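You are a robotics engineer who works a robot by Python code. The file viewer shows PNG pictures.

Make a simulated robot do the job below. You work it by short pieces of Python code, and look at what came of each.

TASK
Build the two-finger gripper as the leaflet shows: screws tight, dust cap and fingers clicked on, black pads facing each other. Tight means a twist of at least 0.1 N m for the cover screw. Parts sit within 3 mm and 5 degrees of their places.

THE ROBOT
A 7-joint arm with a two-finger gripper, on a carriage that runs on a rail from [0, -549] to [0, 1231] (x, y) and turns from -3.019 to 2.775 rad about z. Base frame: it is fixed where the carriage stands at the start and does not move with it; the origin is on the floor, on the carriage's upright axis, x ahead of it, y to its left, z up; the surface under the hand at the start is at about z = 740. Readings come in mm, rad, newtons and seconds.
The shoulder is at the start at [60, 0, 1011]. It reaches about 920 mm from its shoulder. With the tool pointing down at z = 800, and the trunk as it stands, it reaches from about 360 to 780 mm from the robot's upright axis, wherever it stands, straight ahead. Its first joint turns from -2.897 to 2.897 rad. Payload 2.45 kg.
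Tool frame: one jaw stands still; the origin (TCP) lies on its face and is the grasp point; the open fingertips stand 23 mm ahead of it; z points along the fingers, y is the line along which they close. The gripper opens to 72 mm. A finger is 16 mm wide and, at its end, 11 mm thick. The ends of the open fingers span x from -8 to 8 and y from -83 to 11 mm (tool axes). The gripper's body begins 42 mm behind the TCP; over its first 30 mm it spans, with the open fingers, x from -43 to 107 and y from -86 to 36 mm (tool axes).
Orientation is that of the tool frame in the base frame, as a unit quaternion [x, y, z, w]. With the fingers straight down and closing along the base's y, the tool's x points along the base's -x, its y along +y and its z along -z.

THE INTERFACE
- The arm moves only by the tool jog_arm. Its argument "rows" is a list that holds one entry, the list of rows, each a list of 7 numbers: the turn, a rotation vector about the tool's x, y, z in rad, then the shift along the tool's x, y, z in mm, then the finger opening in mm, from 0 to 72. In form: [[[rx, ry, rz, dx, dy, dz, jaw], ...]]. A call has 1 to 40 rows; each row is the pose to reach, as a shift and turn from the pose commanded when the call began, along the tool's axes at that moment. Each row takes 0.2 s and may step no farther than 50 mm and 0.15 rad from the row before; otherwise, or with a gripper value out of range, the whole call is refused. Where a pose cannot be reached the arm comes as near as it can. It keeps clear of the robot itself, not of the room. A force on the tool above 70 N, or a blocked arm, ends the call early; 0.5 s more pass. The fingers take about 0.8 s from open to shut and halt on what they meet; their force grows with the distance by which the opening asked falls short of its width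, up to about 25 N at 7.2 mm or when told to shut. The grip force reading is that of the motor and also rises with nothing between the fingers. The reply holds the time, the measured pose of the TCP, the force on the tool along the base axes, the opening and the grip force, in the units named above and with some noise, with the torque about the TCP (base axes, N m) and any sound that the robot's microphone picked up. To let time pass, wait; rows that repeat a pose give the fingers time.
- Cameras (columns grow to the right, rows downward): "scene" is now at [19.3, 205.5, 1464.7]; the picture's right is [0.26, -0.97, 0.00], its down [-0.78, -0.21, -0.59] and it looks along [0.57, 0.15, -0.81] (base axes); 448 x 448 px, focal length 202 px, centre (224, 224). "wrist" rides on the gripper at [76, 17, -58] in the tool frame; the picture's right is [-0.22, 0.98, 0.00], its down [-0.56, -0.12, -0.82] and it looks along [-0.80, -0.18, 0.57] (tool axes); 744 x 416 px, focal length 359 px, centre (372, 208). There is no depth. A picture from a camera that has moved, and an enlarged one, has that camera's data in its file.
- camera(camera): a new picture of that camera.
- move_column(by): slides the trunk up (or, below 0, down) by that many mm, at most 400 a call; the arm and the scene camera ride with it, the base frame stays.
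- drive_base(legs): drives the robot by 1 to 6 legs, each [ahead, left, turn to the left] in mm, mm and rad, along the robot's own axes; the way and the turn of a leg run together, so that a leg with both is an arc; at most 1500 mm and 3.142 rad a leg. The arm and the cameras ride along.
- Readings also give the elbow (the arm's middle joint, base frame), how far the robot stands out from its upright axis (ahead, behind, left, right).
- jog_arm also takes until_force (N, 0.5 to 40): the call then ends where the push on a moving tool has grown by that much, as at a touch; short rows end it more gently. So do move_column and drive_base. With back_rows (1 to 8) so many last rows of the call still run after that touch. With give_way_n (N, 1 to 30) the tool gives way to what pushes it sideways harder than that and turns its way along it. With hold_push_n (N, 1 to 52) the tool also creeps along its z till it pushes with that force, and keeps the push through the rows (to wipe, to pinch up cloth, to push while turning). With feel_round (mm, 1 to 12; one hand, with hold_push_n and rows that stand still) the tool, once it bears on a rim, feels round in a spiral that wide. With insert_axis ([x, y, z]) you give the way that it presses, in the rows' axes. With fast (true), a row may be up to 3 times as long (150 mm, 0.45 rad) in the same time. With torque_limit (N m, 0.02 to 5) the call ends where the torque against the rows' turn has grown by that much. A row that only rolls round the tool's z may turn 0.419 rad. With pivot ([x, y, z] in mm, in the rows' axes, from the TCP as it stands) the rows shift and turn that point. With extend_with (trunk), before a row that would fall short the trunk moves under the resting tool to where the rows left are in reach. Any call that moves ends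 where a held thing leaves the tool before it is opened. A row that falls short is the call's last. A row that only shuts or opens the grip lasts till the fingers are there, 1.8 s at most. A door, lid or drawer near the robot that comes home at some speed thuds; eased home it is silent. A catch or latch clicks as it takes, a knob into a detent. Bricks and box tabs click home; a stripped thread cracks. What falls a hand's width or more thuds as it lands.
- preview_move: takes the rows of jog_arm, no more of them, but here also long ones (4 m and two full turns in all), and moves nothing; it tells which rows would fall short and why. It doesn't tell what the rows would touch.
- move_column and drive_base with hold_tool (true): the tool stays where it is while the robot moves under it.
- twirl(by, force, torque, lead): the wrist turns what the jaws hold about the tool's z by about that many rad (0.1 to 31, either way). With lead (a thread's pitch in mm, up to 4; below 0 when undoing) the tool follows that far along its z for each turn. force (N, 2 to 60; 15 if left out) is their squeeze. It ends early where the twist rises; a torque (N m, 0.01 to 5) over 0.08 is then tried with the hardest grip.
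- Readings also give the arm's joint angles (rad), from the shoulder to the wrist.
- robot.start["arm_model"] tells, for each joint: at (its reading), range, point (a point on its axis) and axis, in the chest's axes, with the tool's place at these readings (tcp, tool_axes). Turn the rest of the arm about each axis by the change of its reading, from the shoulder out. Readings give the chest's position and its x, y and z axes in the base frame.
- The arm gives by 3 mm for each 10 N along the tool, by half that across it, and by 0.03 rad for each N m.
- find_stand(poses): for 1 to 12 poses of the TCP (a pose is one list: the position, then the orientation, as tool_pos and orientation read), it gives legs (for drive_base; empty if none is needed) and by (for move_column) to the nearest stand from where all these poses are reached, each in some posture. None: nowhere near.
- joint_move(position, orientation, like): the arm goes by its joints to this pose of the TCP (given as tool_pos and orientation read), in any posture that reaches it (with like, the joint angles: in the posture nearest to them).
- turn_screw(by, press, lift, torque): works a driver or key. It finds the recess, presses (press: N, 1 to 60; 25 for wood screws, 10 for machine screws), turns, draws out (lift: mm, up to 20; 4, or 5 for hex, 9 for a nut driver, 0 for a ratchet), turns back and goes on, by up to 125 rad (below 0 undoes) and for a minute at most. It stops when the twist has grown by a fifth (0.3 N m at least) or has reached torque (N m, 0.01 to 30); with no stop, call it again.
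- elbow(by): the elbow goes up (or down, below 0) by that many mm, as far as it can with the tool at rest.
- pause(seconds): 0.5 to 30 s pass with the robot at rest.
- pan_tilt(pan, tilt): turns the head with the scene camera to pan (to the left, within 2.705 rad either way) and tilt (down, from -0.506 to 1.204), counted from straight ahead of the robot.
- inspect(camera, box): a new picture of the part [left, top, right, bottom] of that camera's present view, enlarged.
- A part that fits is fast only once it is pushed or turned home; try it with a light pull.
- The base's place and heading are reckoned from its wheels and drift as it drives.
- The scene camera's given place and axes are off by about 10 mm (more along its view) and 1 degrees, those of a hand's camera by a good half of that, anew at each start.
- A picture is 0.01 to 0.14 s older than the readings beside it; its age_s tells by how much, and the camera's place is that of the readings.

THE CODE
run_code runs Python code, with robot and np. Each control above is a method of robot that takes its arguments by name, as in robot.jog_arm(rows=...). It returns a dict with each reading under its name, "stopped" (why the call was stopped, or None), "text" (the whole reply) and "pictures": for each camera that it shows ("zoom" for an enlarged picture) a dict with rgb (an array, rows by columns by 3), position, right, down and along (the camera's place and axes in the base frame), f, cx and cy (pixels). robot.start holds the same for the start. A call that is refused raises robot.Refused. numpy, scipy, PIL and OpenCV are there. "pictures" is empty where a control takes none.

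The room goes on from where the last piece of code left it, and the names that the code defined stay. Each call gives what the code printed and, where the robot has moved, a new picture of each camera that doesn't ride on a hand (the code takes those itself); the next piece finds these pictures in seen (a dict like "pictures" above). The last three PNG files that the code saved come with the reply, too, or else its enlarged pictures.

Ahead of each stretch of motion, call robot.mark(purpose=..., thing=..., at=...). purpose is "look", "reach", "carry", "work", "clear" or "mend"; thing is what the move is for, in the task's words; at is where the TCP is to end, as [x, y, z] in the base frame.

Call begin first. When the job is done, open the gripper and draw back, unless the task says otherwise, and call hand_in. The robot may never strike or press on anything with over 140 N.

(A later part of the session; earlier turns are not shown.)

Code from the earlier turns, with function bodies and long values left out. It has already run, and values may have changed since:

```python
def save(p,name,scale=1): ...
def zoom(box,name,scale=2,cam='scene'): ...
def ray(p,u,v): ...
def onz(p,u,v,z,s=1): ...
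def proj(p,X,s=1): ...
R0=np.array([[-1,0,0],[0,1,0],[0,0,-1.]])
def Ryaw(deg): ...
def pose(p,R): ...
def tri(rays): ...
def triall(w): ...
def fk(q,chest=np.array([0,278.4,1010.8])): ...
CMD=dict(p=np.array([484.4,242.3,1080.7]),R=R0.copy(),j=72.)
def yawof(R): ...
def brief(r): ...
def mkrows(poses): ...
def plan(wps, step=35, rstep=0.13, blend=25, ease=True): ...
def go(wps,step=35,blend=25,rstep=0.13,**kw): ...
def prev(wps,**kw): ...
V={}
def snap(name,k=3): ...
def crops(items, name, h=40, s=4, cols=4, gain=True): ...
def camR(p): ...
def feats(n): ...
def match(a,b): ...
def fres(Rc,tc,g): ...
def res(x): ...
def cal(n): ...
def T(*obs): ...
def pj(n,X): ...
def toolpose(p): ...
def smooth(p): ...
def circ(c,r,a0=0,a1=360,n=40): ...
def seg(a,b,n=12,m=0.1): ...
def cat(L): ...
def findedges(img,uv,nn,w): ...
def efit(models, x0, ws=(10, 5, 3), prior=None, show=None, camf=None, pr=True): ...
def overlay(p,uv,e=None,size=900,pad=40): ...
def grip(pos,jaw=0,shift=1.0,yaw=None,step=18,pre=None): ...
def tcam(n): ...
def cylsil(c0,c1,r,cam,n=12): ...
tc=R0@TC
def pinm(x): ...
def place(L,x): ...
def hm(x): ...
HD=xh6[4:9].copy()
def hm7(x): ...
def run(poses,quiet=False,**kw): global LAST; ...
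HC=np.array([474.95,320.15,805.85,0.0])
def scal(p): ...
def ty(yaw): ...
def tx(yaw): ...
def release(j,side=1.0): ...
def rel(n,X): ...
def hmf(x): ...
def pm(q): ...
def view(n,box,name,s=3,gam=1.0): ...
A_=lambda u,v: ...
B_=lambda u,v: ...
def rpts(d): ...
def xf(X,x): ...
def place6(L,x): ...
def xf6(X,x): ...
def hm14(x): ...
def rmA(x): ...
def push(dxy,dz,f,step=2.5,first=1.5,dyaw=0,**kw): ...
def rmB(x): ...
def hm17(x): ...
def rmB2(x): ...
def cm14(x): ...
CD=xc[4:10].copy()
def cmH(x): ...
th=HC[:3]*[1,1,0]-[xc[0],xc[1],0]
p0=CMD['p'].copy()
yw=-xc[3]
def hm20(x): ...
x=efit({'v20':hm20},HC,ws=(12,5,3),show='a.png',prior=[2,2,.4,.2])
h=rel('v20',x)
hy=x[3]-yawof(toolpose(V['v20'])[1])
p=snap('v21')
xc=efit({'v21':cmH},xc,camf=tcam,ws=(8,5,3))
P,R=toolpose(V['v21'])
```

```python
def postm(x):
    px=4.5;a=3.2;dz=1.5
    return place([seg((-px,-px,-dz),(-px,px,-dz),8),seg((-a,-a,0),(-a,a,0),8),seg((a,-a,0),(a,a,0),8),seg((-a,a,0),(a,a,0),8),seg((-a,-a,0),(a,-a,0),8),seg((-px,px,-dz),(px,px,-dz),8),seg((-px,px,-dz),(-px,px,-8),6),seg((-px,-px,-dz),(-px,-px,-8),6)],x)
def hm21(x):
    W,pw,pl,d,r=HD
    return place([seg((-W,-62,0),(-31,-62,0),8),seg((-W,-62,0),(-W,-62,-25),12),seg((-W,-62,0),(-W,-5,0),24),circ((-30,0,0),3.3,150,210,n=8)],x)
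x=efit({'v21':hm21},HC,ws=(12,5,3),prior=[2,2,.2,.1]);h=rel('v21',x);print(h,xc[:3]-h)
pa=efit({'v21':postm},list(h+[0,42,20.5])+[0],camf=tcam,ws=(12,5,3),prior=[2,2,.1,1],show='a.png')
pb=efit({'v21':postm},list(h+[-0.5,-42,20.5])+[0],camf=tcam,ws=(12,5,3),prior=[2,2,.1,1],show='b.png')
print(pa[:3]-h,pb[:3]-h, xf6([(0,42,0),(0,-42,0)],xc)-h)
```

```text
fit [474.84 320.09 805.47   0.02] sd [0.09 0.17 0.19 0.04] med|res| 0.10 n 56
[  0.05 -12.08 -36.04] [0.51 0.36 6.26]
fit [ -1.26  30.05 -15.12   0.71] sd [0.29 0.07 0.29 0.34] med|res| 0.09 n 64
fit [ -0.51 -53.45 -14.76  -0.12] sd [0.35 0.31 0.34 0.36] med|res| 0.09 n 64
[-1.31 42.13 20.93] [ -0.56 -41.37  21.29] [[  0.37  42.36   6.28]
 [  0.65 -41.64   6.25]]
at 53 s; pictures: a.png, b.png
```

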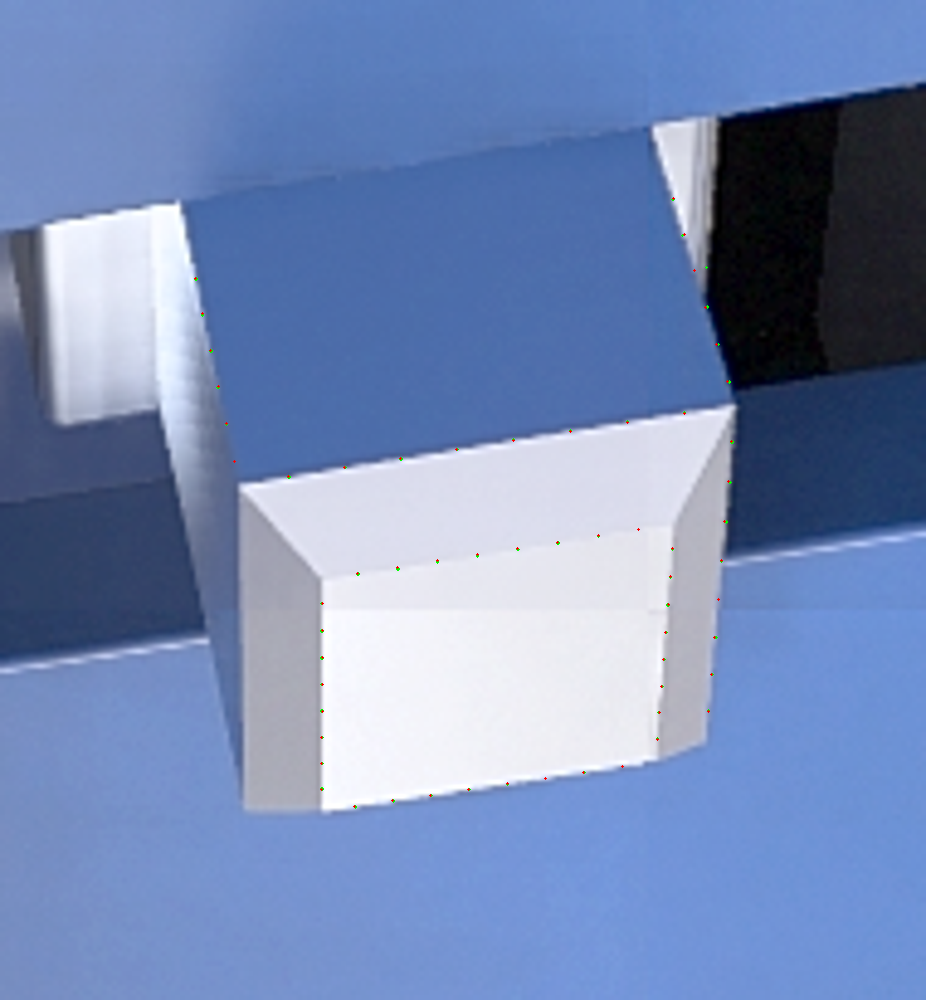

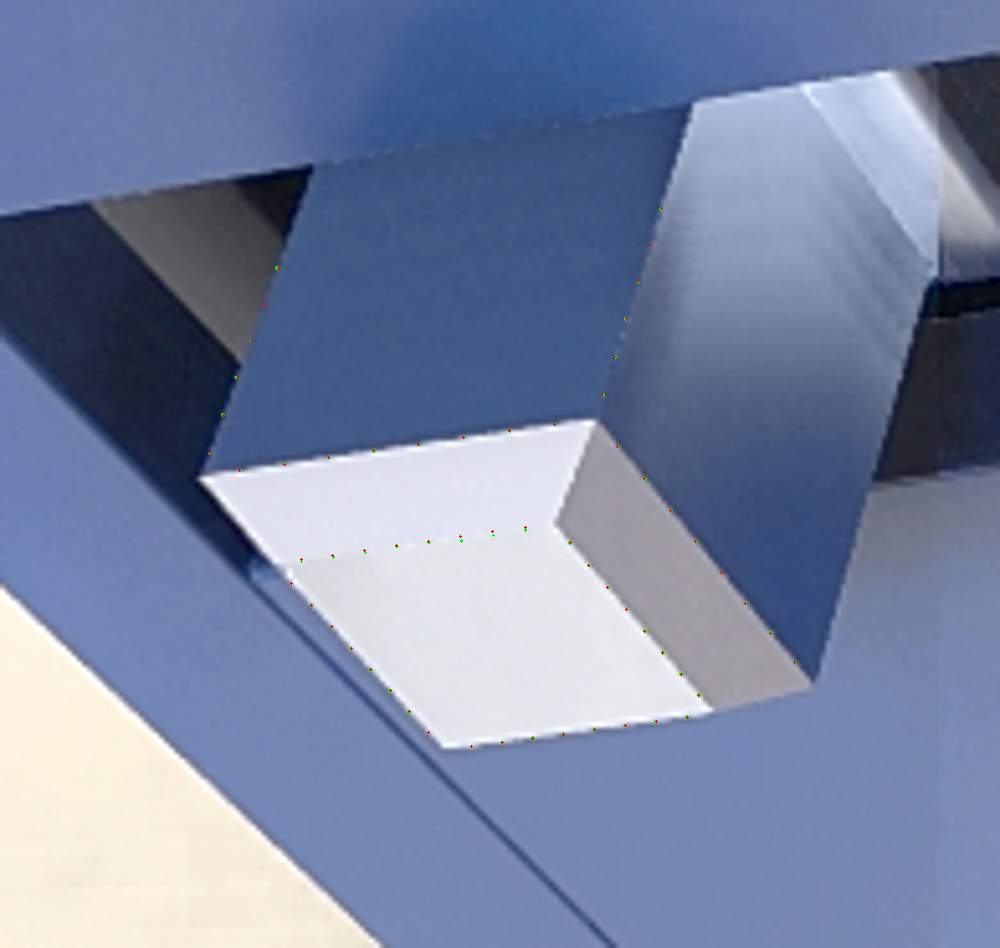

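```python
robot.mark(purpose='work',thing='cover',at=[473.7,332,835.5])
p0=CMD['p'].copy();y0=yawof(CMD['R']);j=CMD['j']
ps=[(p0+[-0.9,-0.2,0.4],Ryaw(y0+0.6),j),(p0+[-0.9,-0.2,-1.0],Ryaw(y0+0.6),j),(p0+[-0.9,-0.2,-3],Ryaw(y0+0.6),j),(p0+[-0.75,-0.2,-5],Ryaw(y0-0.2),j),(p0+[-0.75,-0.2,-7.5],Ryaw(y0-0.2),j),(p0+[-0.75,-0.2,-10],Ryaw(y0-0.2),j)]
r=run(ps,until_force=6)
p=snap('v22');save(p,'a.png',2/3)
xc=efit({'v22':cmH},list(xc[:5])+[1],camf=tcam,ws=(10,5,3))
def hm22(x):
    W,pw,pl,d,r=HD
    return place([seg((-W,-62,-1),(-W,-62,-25),12),seg((-W,-62,-14),(-W,-5,-14),24)],x)
P,R=toolpose(V['v22']);print(P+R@R0@xc[:3],yawof(R)+xc[3])
```

```text
t 55.0 pos [473.  332.5 836.6] cmd [473.55 331.91 831.37] fk [473.53 331.48 835.53] yaw -0.23 tilt [ 0.23 -0.34] F [0.4, 0.1, 0.3] M [0.08, -0.01, 0.0] gap 23.1 24.6 q [-0.157, 0.648, -0.035, 2.164, -0.042, 0.38, -0.01] trunk -494.0
   >> joints allow a turn about the tool's z of: [5.236, -4.014]
   >> stopped in row 6: the force on the tool changed by as much as was asked; the commanded pose now lies on the row's line, as far along as the tool got
resync [473.55 331.91 835.89]
fit [  0.86 -11.66 -29.7    0.3    0.28   0.34] sd [0.03 0.02 0.03 0.03 0.04 0.05] med|res| 0.21 n 153
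[474.26 320.34 806.58] -0.06764940835862743
at 55 s; pictures: scene, a.png
```

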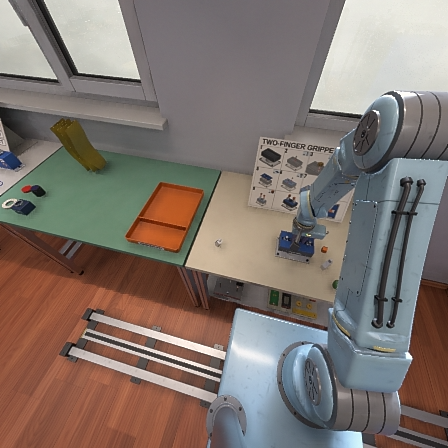

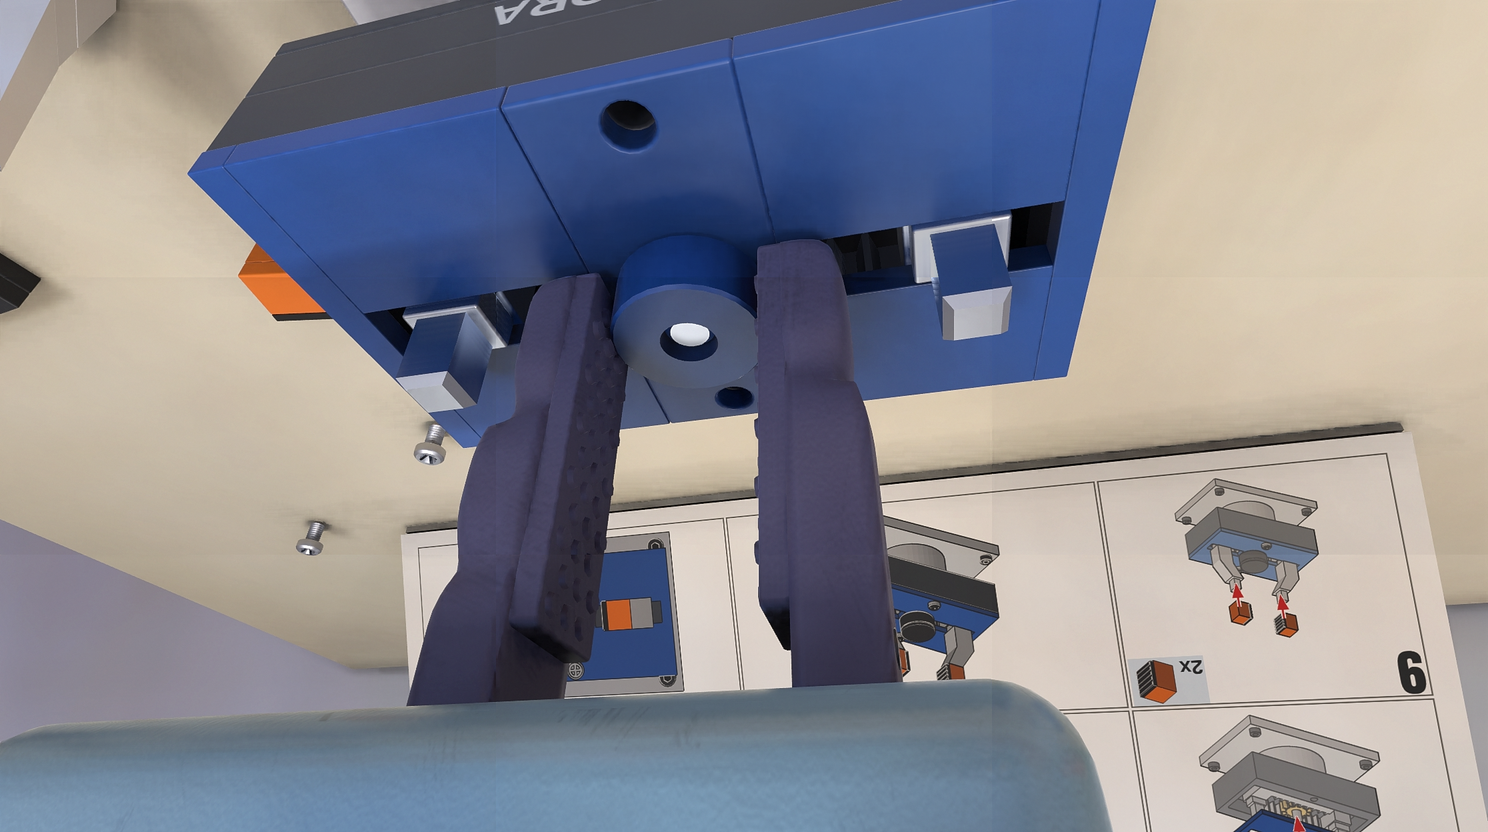

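```python
crops([('v22',944,188),('v22',1101,596),('v22',320,225),('v4',1782,698),('v10',62,850),('v9',155,705)],'a.png',h=55,s=4,cols=3)
def scm(n):
    cp=cal(n)['position']
    def f(x):
        X,Y,z0,rs,Lh,R,Hh=x;a=np.degrees(np.arctan2(cp[1]-Y,cp[0]-X))
        return cat(cylsil((X,Y,z0+1),(X,Y,z0+5),rs,cp,6)+cylsil((X,Y,z0+Lh),(X,Y,z0+Lh+Hh),R,cp,4)+[circ((X,Y,z0+Lh),R,a-85,a+85,20),circ((X,Y,z0+Lh+Hh),R,a-80,a+80,16),circ((X,Y,z0+0.5),rs,a-70,a+70,10)])
    return f
for n in ('v4','v9'): xs=efit({n:scm(n)},[593,181.6,740.5,3,10,5.8,2.8],ws=(8,4,2),prior=[2,2,.05,1,1,1,1],show='b.png' if n=='v4' else 'c.png')
```

```text
fit [593.94 182.31 740.5    2.99  10.07   5.46   3.35] sd [0.17 0.08 0.05 0.06 0.11 0.06 0.11] med|res| 0.26 n 73
fit [593.32 180.57 740.5    2.96  10.03   5.42   3.32] sd [0.07 0.2  0.05 0.05 0.09 0.05 0.08] med|res| 0.11 n 73
at 55 s; pictures: a.png, b.png, c.png
```

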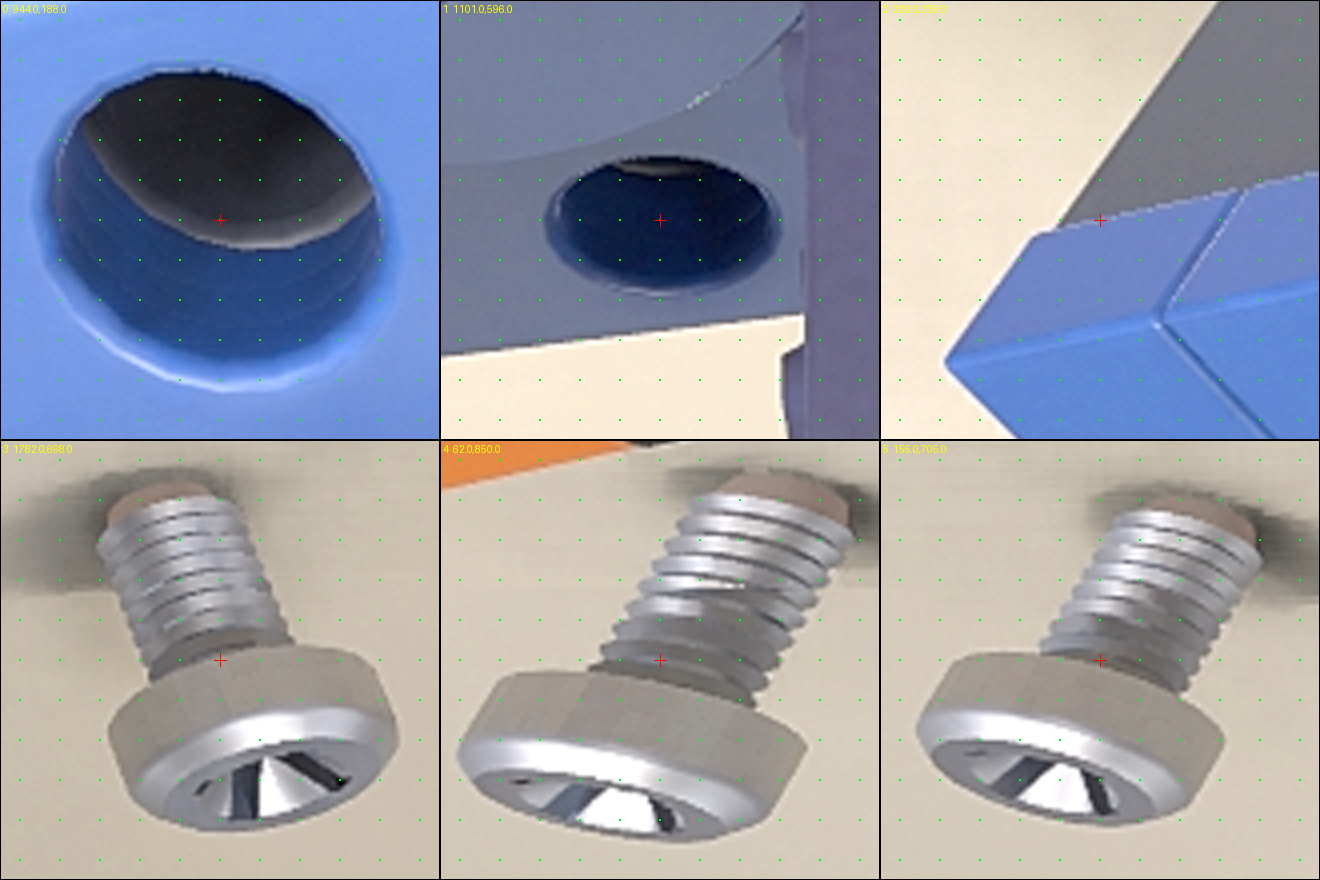

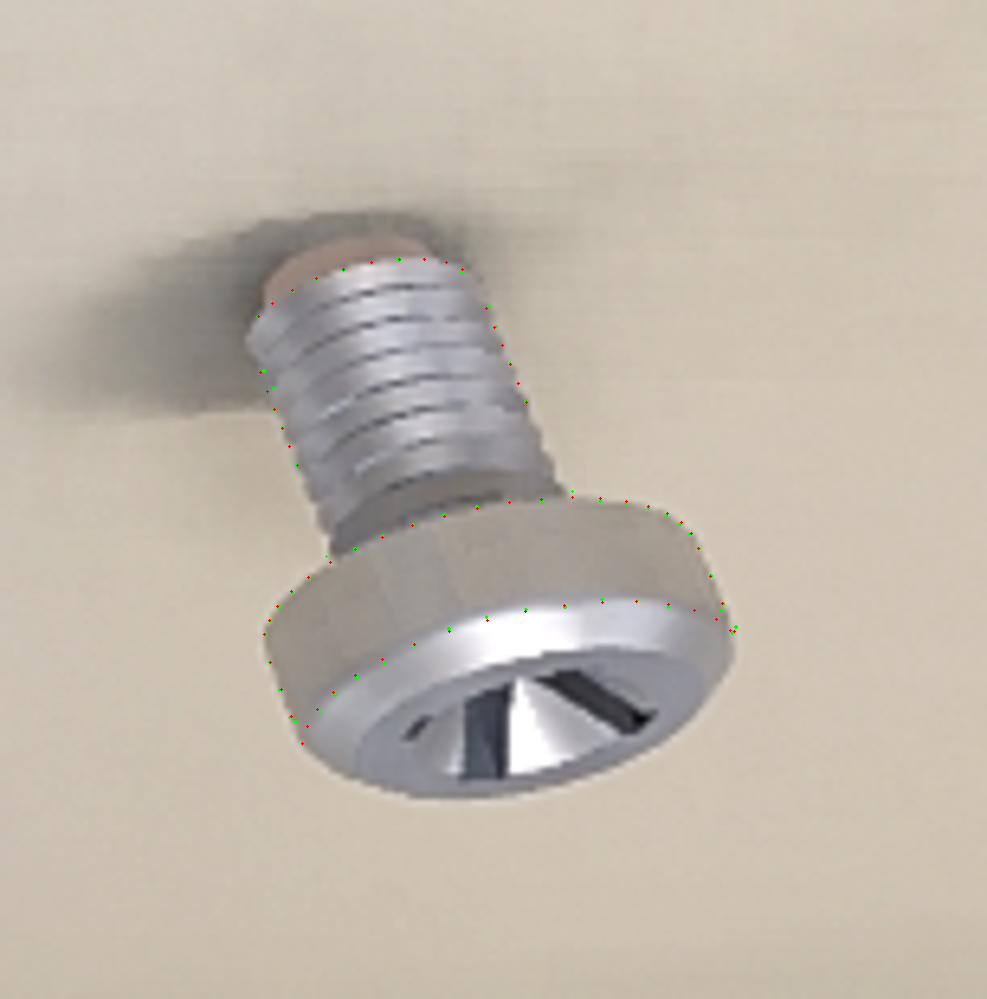

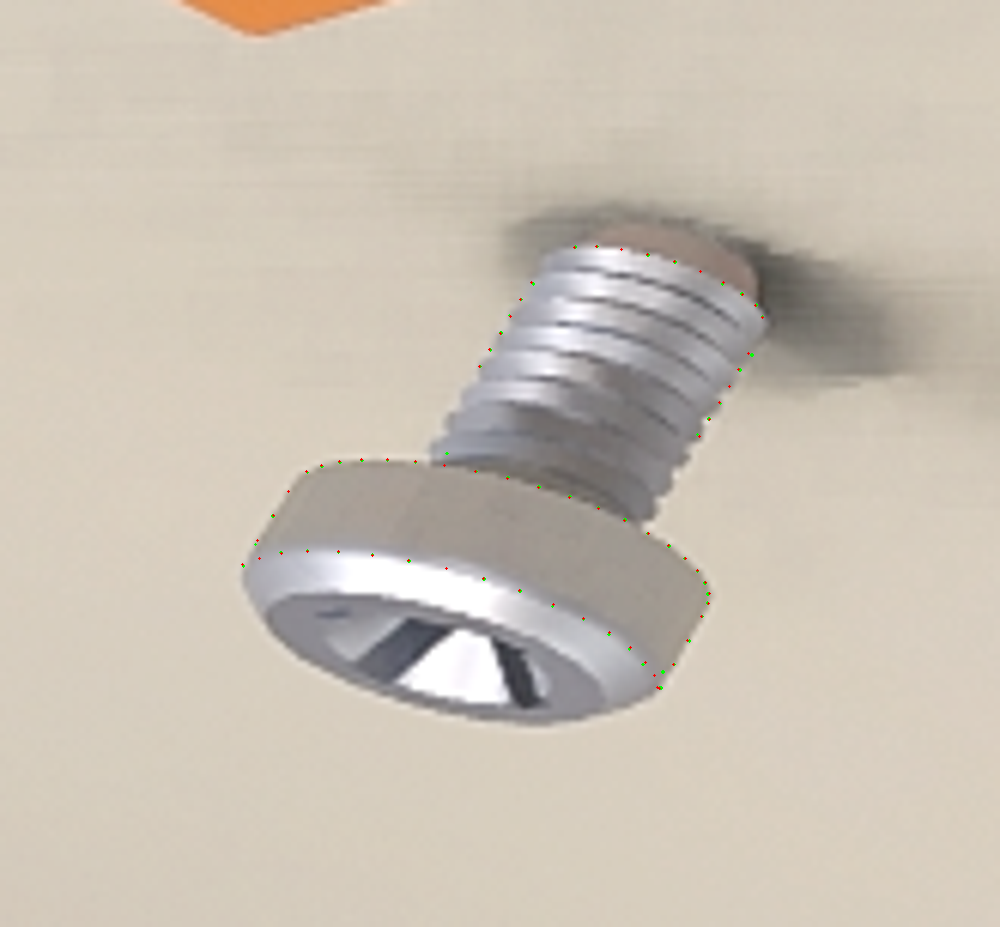

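```python
p0=CMD['p'].copy();S1=np.array([593.2,181.6,0.]);tg=S1+ty(25)*6.8
robot.mark(purpose='clear',thing='cover',at=list(p0+[0,0,30]))
r=run([(p0,CMD['R'],30)],quiet=True)
robot.mark(purpose='reach',thing='first cover screw',at=list(tg+[0,0,773]))
r=go([(p0+[0,1.5,4],None,None),(p0+[0,2,38],None,None),(tg+[-14,16,860],25,20),(tg+[0,0,790],25,None)],blend=22)
p=snap('v23');save(p,'a.png',2/3)
def scm2(cp,fix=None):
    def f(x):
        X,Y,z0=x[:3];R=x[3] if len(x)>3 else 5.45;Lh=11.1;Hh=3.33;a=np.degrees(np.arctan2(cp[1]-Y,cp[0]-X))
        return cat(cylsil((X,Y,z0+2),(X,Y,z0+5),3,cp,6)+cylsil((X,Y,z0+Lh),(X,Y,z0+Lh+Hh),R,cp,5)+[circ((X,Y,z0+Lh),R,a-85,a+85,20),circ((X,Y,z0+Lh+Hh),R,a-100,a+100,20),circ((X,Y,z0+1.6),3,a-70,a+70,10)])
    return f
xs=efit({'v23':scm2(cal('v23')['position'])},[593.2,181.6,740.2],ws=(14,7,3,2),show='b.png');print(rel('v23',xs))
```

```text
t 57.9 pos [591.8 187.5 789.8] cmd [590.33 187.76 790.  ] fk [590.59 186.46 788.39] yaw 25.07 tilt [-0.25  0.06] F [-0.3, 0.2, 0.4] M [-0.01, -0.03, 0.0] gap 20.4 0.0 q [0.232, 0.909, 0.089, 1.707, -0.295, 0.623, -0.654] trunk -494.0
   >> joints allow a turn about the tool's z of: [5.585, -2.967]
fit [602.57 183.15 726.71] sd [0.92 0.19 1.25] med|res| 1.31 n 70
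[  9.2   -8.69 -62.43]
at 58 s; pictures: scene, a.png, b.png
```

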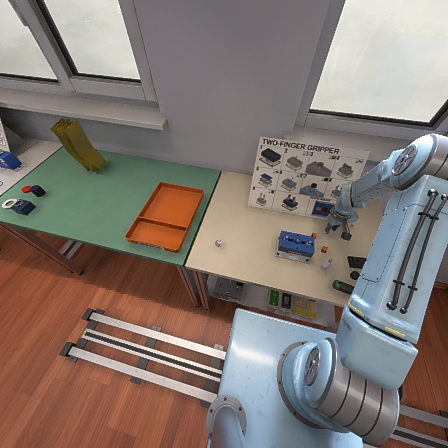

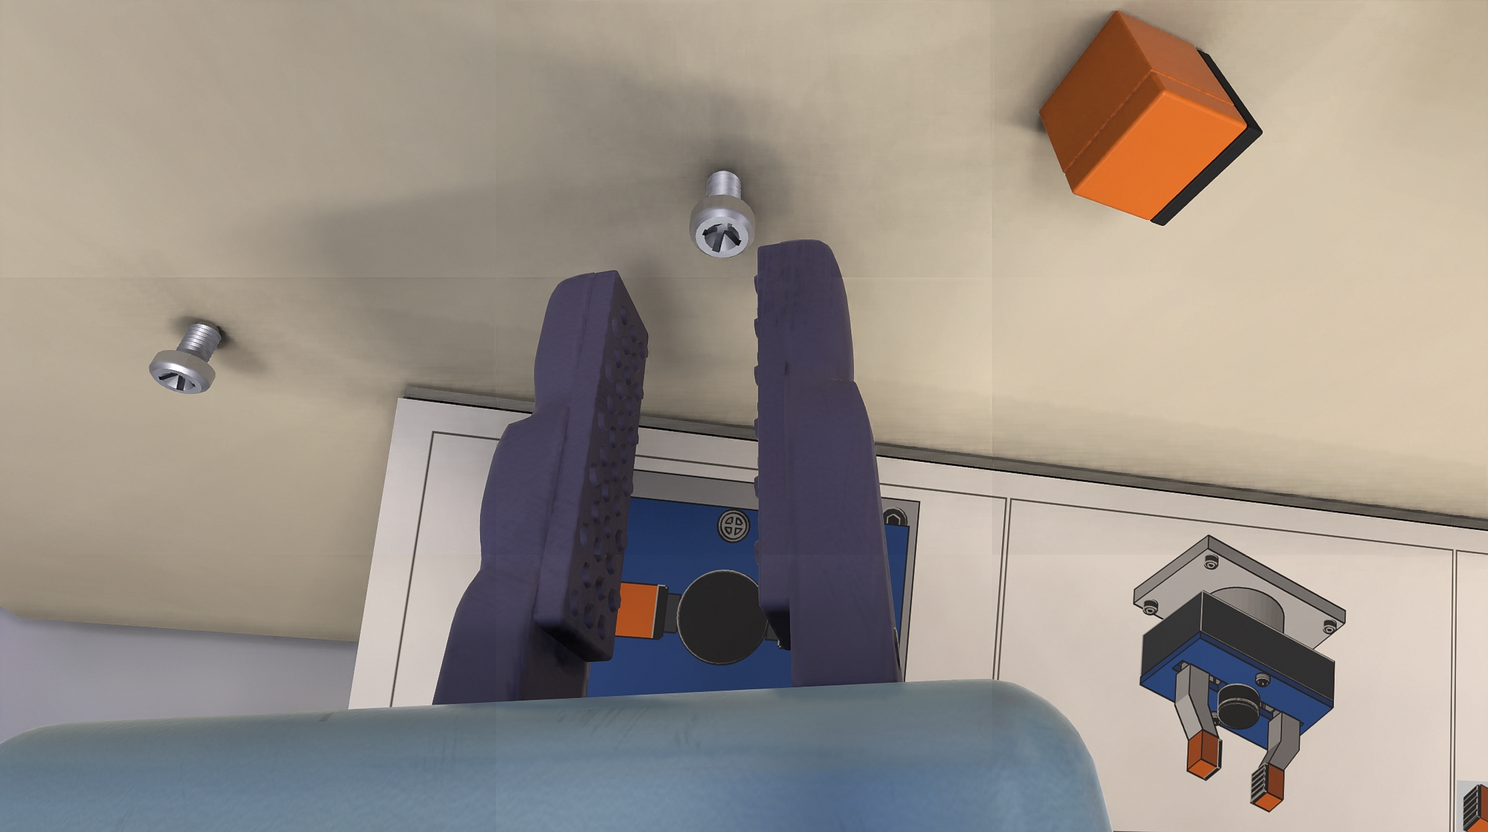

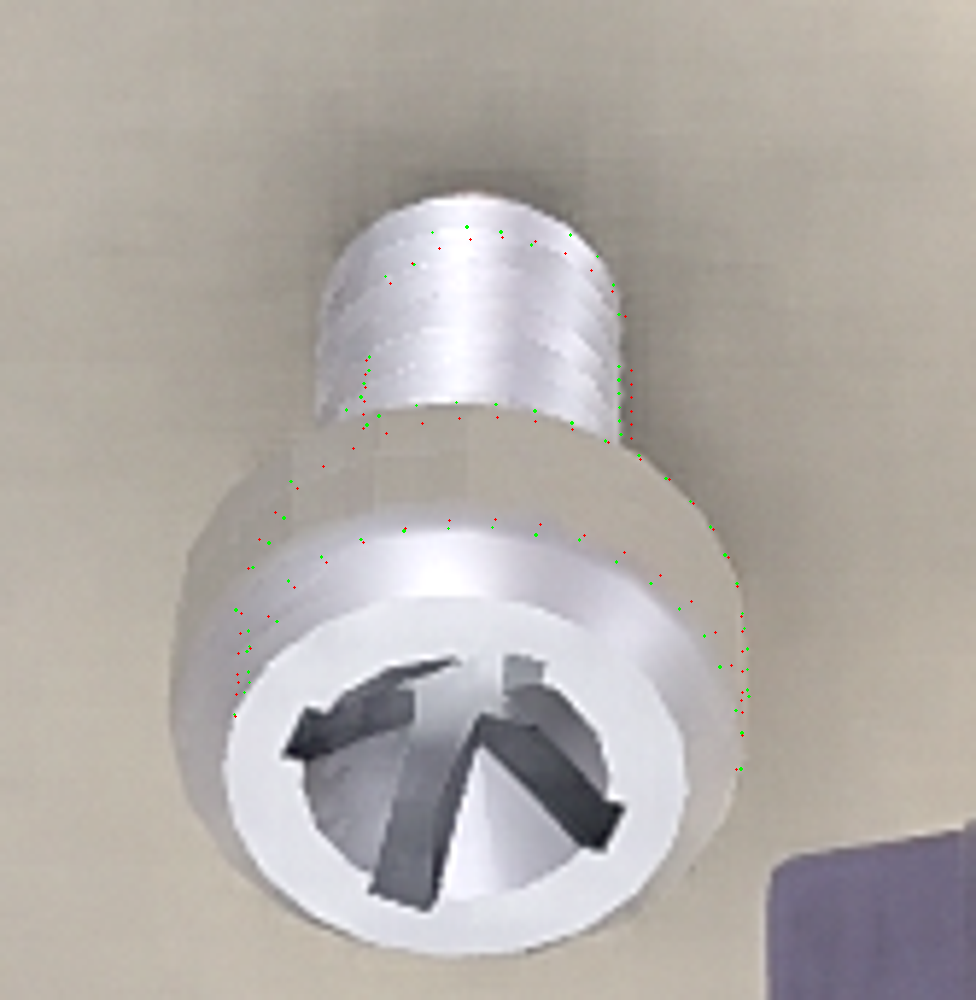

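```python
print('tri',T(('v23',1082.5,357.5),('v4',1791.5,727.5),('v6',684,587),('v9',147,730.5)))
xt_=efit({'v23':lambda x:circ((x[0],x[1],755.6),x[2])},list(onz(cal('v23'),1082.5,357.5,755.6)[:2])+[4.3],ws=(4,2))
def scm2(cp,top=(0,360),sides=True):
    def f(x):
        X,Y,z0=x[:3];R=5.45;Lh=11.1;Hh=3.33;rt,zt=(x[3],x[4]) if len(x)>3 else STOP;a=np.degrees(np.arctan2(cp[1]-Y,cp[0]-X))
        L=cylsil((X,Y,z0+2),(X,Y,z0+5),3,cp,6)+[circ((X,Y,z0+Lh),R,a-60,a+60,16),circ((X,Y,z0+Lh+Hh),R,a-60,a+60,16),circ((X,Y,z0+1.6),3,a-70,a+70,10),circ((X,Y,z0+zt),rt,*top,n=30)]
        if sides: L+=cylsil((X,Y,z0+Lh),(X,Y,z0+Lh+Hh),R,cp,6)
        return cat(L)
    return f
xs=efit({'v23':scm2(cal('v23')['position'])},[xt_[0],xt_[1],740.1,xt_[2],15.5],ws=(3,2,2),show='b.png');print(rel('v23',xs));STOP=xs[3:5].copy()
x2=efit({'v23':scm2(cal('v23')['position'])},list(onz(cal('v23'),268,570,xs[2]+xs[4])[:2])+[xs[2]],ws=(5,3,2),prior=[3,3,.1])
```

```text
tri (array([593.45, 181.35, 753.8 ]), 1.09)
fit [591.98 180.6    4.31] sd [0.03 0.03 0.02] med|res| 0.10 n 39
fit [591.52 180.51 741.12   4.29  15.03] sd [0.45 0.08 0.62 0.03 0.1 ] med|res| 0.13 n 96
[ -1.98  -6.37 -48.06]
fit [654.42  77.8  741.09] sd [0.19 0.12 0.13] med|res| 0.25 n 99
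at 58 s; pictures: b.png
```

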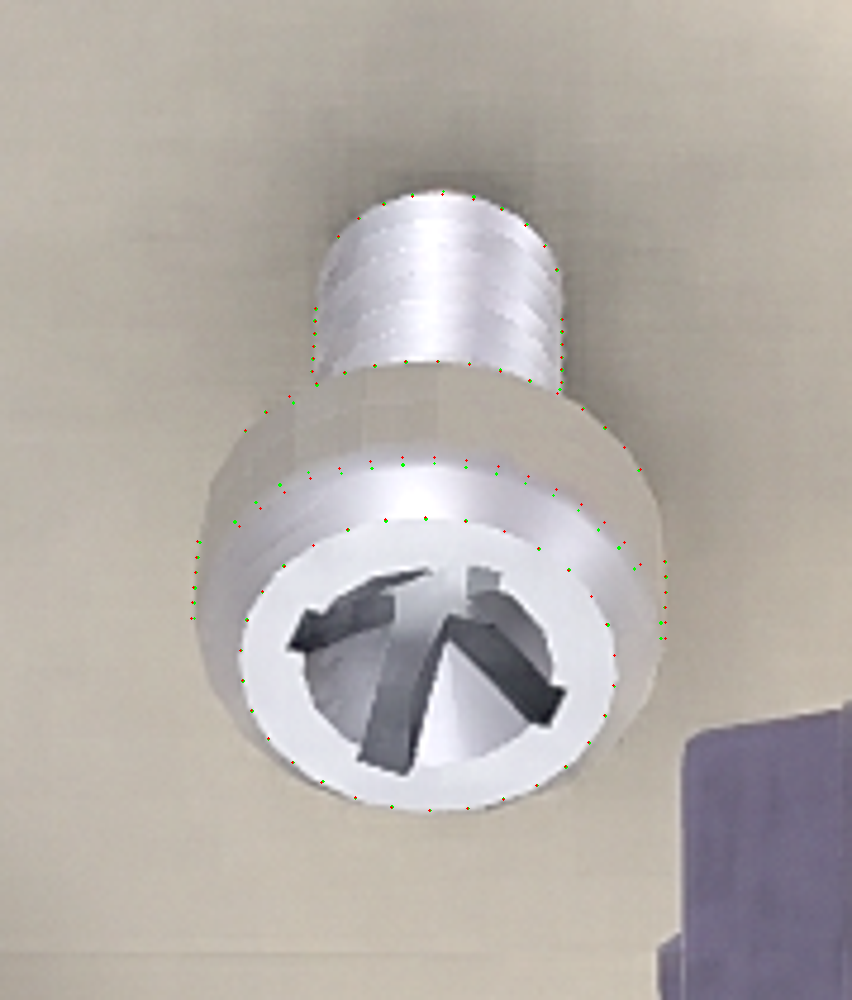

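```python
tg=CMD['p']+tx(25)*-0.6+ty(25)*0.3;tg[2]=773
r=go([(tg,None,None)],step=12)
p=snap('v24');save(p,'a.png',2/3)
def tfit_screw(n,z0,show=None,top=(0,360),sides=True,zs=0.1,guess=(0,-6.5)):
    a=efit({n:lambda x:circ((x[0],x[1],z0+STOP[1]),STOP[0],*top)},list(guess),camf=tcam,ws=(16,8,4),pr=False)
    return efit({n:scm2(tc,top,sides)},[a[0],a[1],z0],camf=tcam,ws=(4,2,2),show=show,prior=[3,3,zs])
print(toolpose(V['v24'])[0]);crops([('v24',1085,470)],'b.png',h=100,s=4)
```

```text
t 59.2 pos [591.1 188.4 772.9] cmd [589.66 187.78 773.  ] fk [590.99 186.96 772.93] yaw 25.07 tilt [-0.25  0.06] F [0.2, -0.3, -1.7] M [0.02, 0.03, -0.02] gap 20.4 0.0 q [0.229, 0.939, 0.086, 1.703, -0.291, 0.588, -0.641] trunk -494.0
   >> joints allow a turn about the tool's z of: [5.061, -2.967]
[590.53 187.75 772.94]
at 59 s; pictures: scene, a.png, b.png
```

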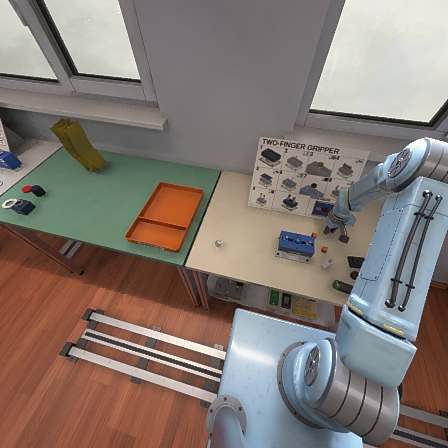

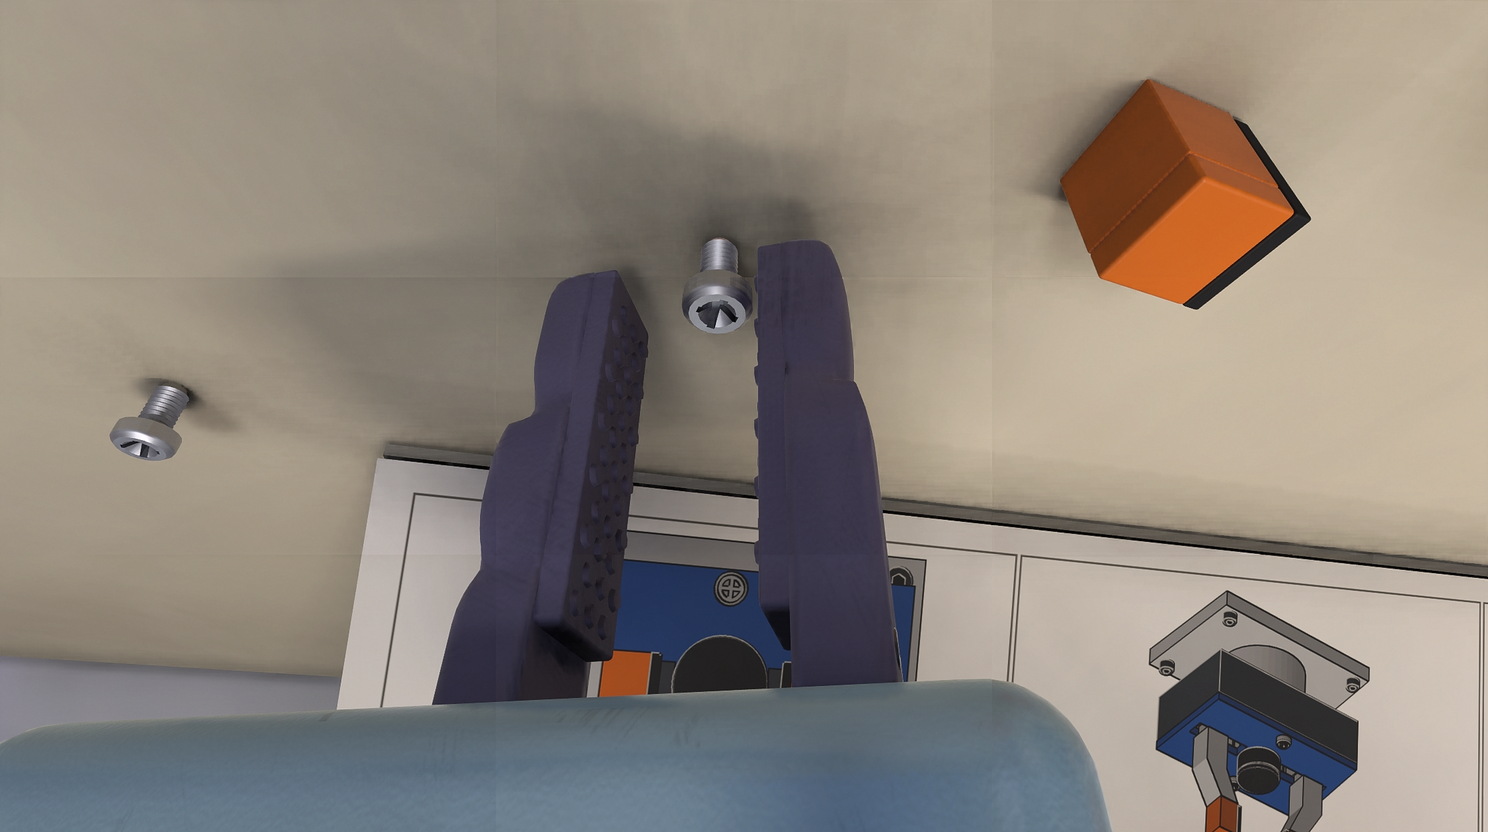

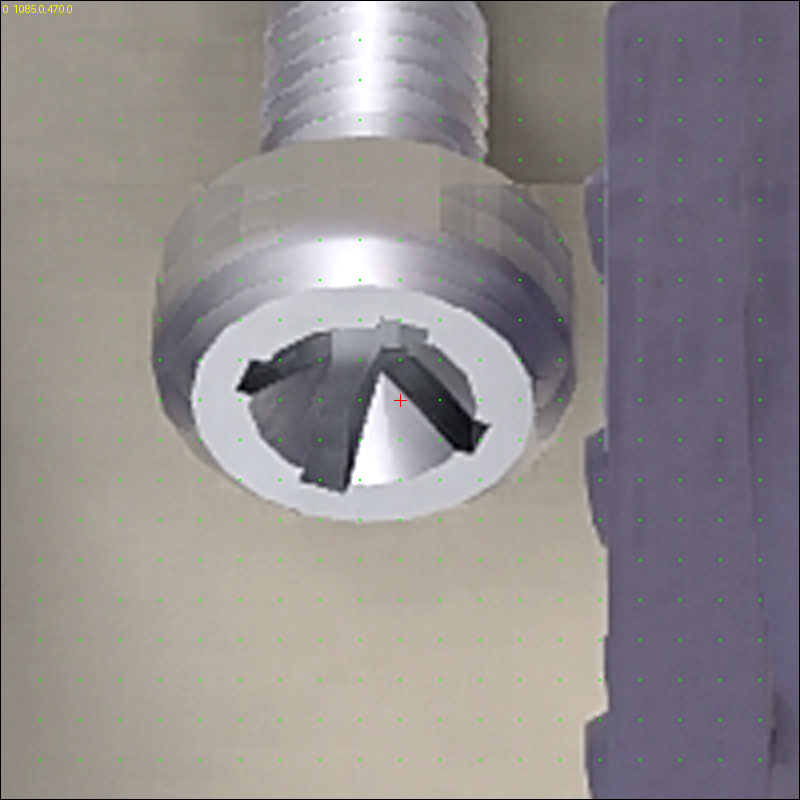

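```python
print(T(('v23',1082.5,357.5),('v24',1076,471)),T(('v23',268,570),('v24',215,670)))
for z in (-17,-18,-19): print(onz(tcam('v24'),1076,471,z))
g=onz(tcam('v24'),1076,471,-18)
xs=efit({'v24':scm2(tc)},[g[0],g[1],-33],camf=tcam,ws=(3,2,2),show='a.png')
```

```text
(array([589.15, 180.3 , 759.09]), 0.34) (array([655.03,  78.12, 755.42]), 0.72)
[ -1.08  -6.87 -17.  ]
[ -0.06  -7.15 -18.  ]
[  0.97  -7.44 -19.  ]
fit [ -1.35  -6.82 -31.67] sd [0.23 0.07 0.24] med|res| 0.23 n 95
at 59 s; pictures: a.png
```

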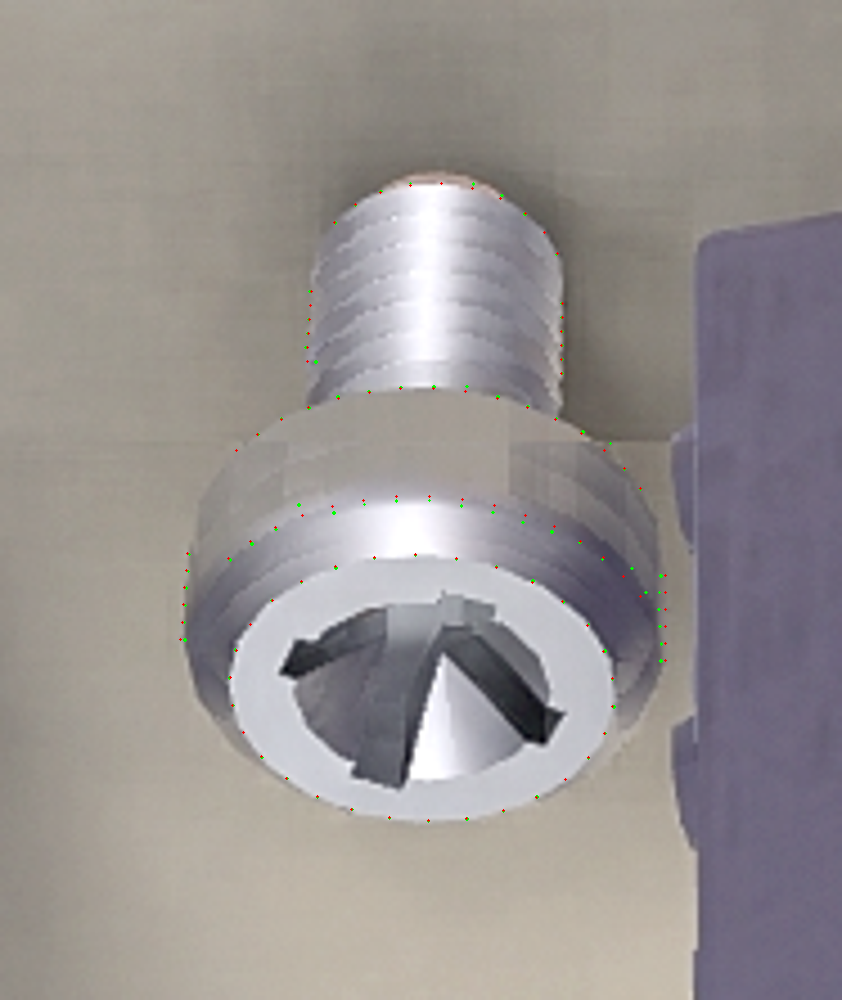

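```python
q=CMD['p']+tx(25)*-0.7+ty(25)*-1.25
r=run([(q,CMD['R'],16),(q,CMD['R'],0)])
p=snap('v25');save(p,'a.png',2/3)
xs=tfit_screw('v25',-31.9,top=(130,400),sides=False,zs=0.5,guess=(-0.5,-5.3),show='b.png')
```

```text
t 59.8 pos [589.3 186.4 773.8] cmd [589.55 186.35 773.  ] fk [589.43 185.63 773.25] yaw 25.07 tilt [-0.16  0.2 ] F [-0.2, 0.6, 0.8] M [-0.03, -0.03, -0.01] gap 9.5 24.7 q [0.232, 0.937, 0.086, 1.707, -0.291, 0.588, -0.644] trunk -494.0
   >> joints allow a turn about the tool's z of: [5.061, -2.967]
fit [ -0.74  -4.59 -32.05] sd [0.29 0.09 0.3 ] med|res| 0.59 n 85
at 60 s; pictures: scene, a.png, b.png
```

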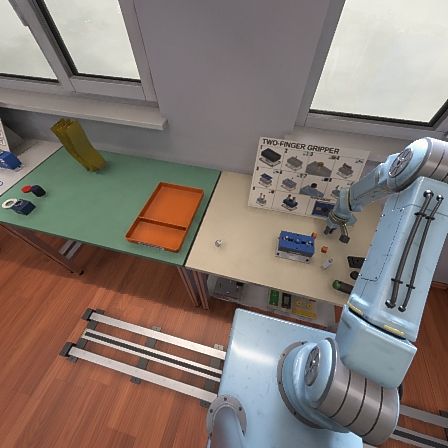

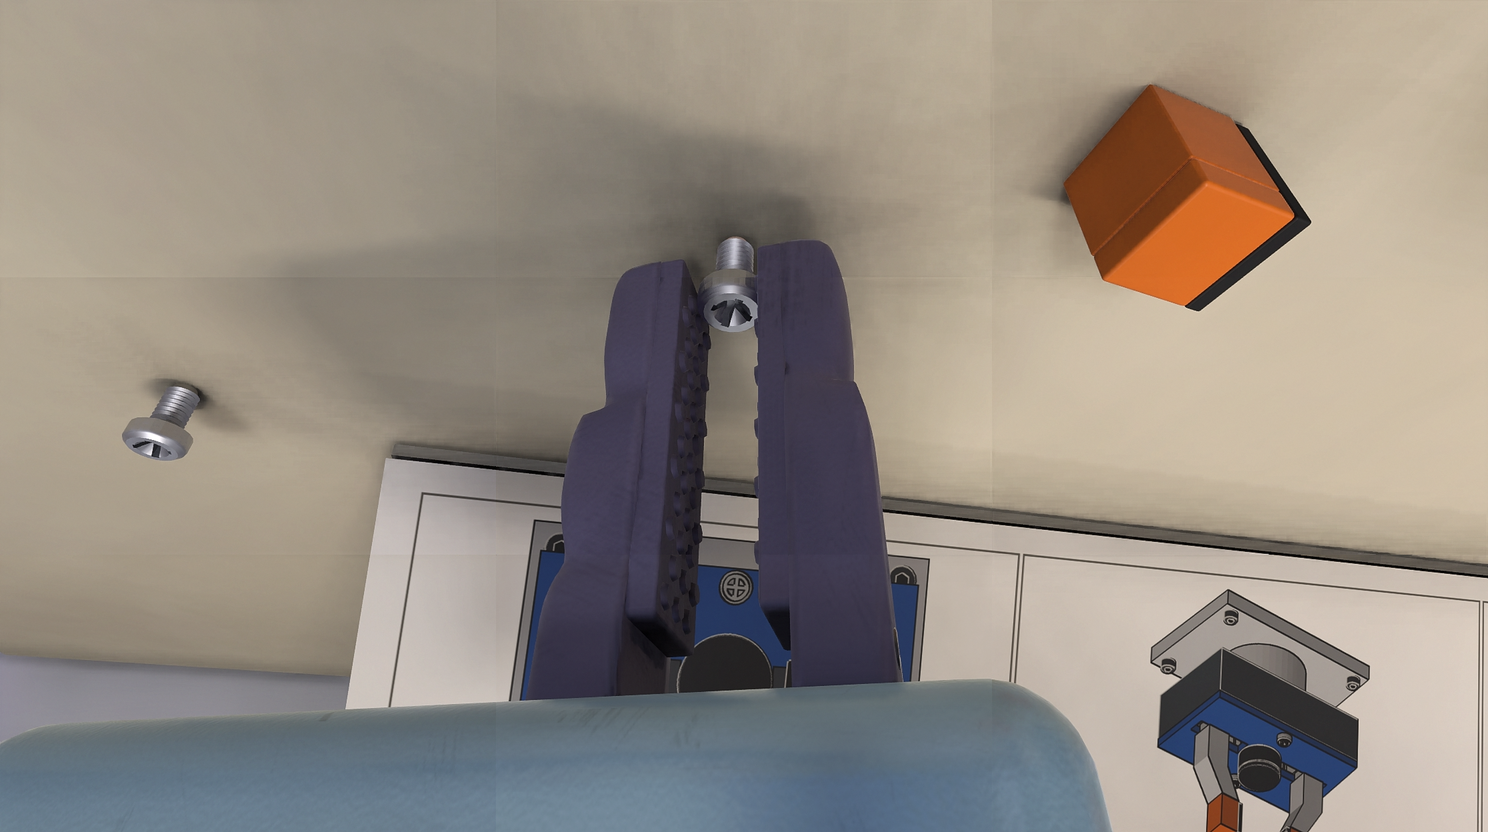

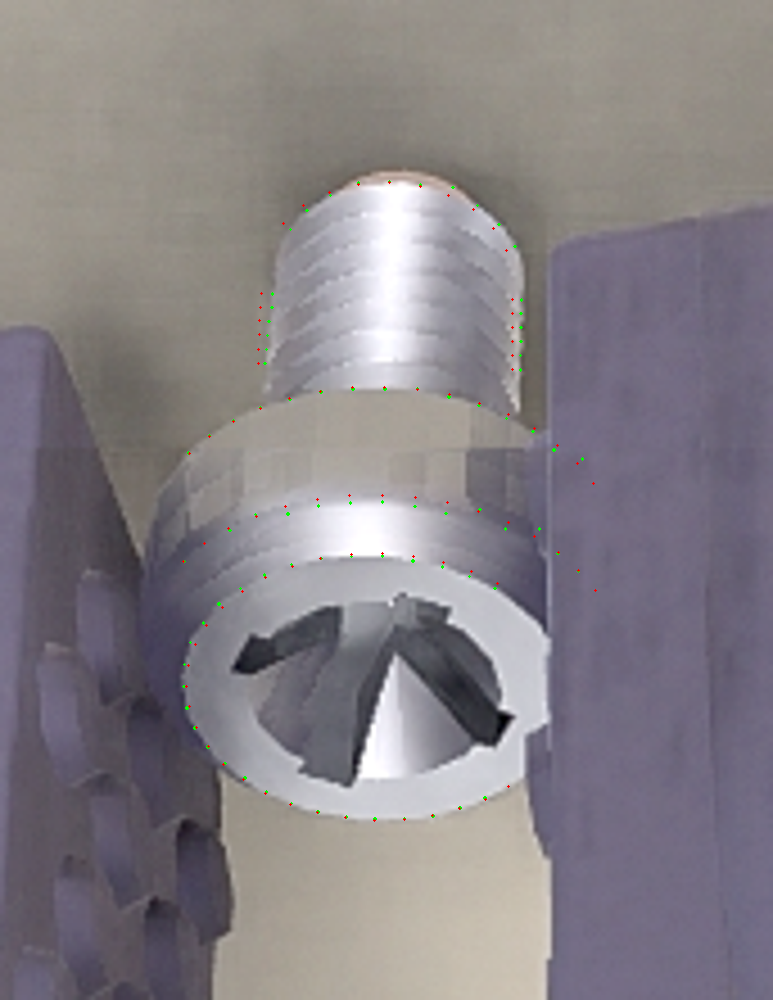

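```python
H1=HC[:3]*[1,1,0]+[29.8,0,0];th=H1+tx(45)*0.7+ty(45)*4.5;p0=CMD['p'].copy()
robot.mark(purpose='carry',thing='first cover screw',at=list(th+[0,0,837]))
r=go([(p0*[1,1,0]+[0,0,835],None,None),(p0*[1,1,0]+[-25,35,866],32,None),(th+[10,-10,866],45,None),(th+[0,0,847.5],45,None)],blend=28)
p=snap('v26');save(p,'a.png',2/3)
def scm6(x):
    # held screw with tilt; x: head-top centre, tilts (deg)
    R=5.45;L=[circ((0,0,-3.93),R,135,225,16),circ((0,0,-0.6),R,135,225,16),circ((0,0,-13.43),3,100,235,12),circ((0,0,0),STOP[0],130,400,n=30)]+cylsil((0,0,-13),(0,0,-9),3,tc-np.array(x[:3]),8)
    return place6(L,[x[0],x[1],x[2],0,x[3],x[4]])
xs=efit({'v26':scm6},[-0.7,-4.6,-17,1,0],camf=tcam,ws=(4,2,2),prior=[2,2,.3,4,3],show='b.png');tip=xf6([(0,0,-15)],[*xs[:3],0,*xs[3:]])[0];print('tip',tip)
```

```text
t 62.1 pos [501.8 324.5 846.4] cmd [502.06 323.83 847.5 ] fk [502.75 324.32 847.42] yaw 44.67 tilt [-0.13  0.32] F [-0.6, -1.0, -0.7] M [0.0, -0.03, 0.01] gap 9.5 25.2 q [0.019, 0.661, 0.157, 2.066, -0.347, 0.496, -0.602] trunk -494.0
   >> joints allow a turn about the tool's z of: [6.109, -2.967]
fit [ -0.62  -4.7  -17.15   1.74  -0.1 ] sd [0.23 0.07 0.25 0.23 0.24] med|res| 0.17 n 95
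tip [ -0.6   -4.25 -32.15]
at 62 s; pictures: scene, a.png, b.png
```

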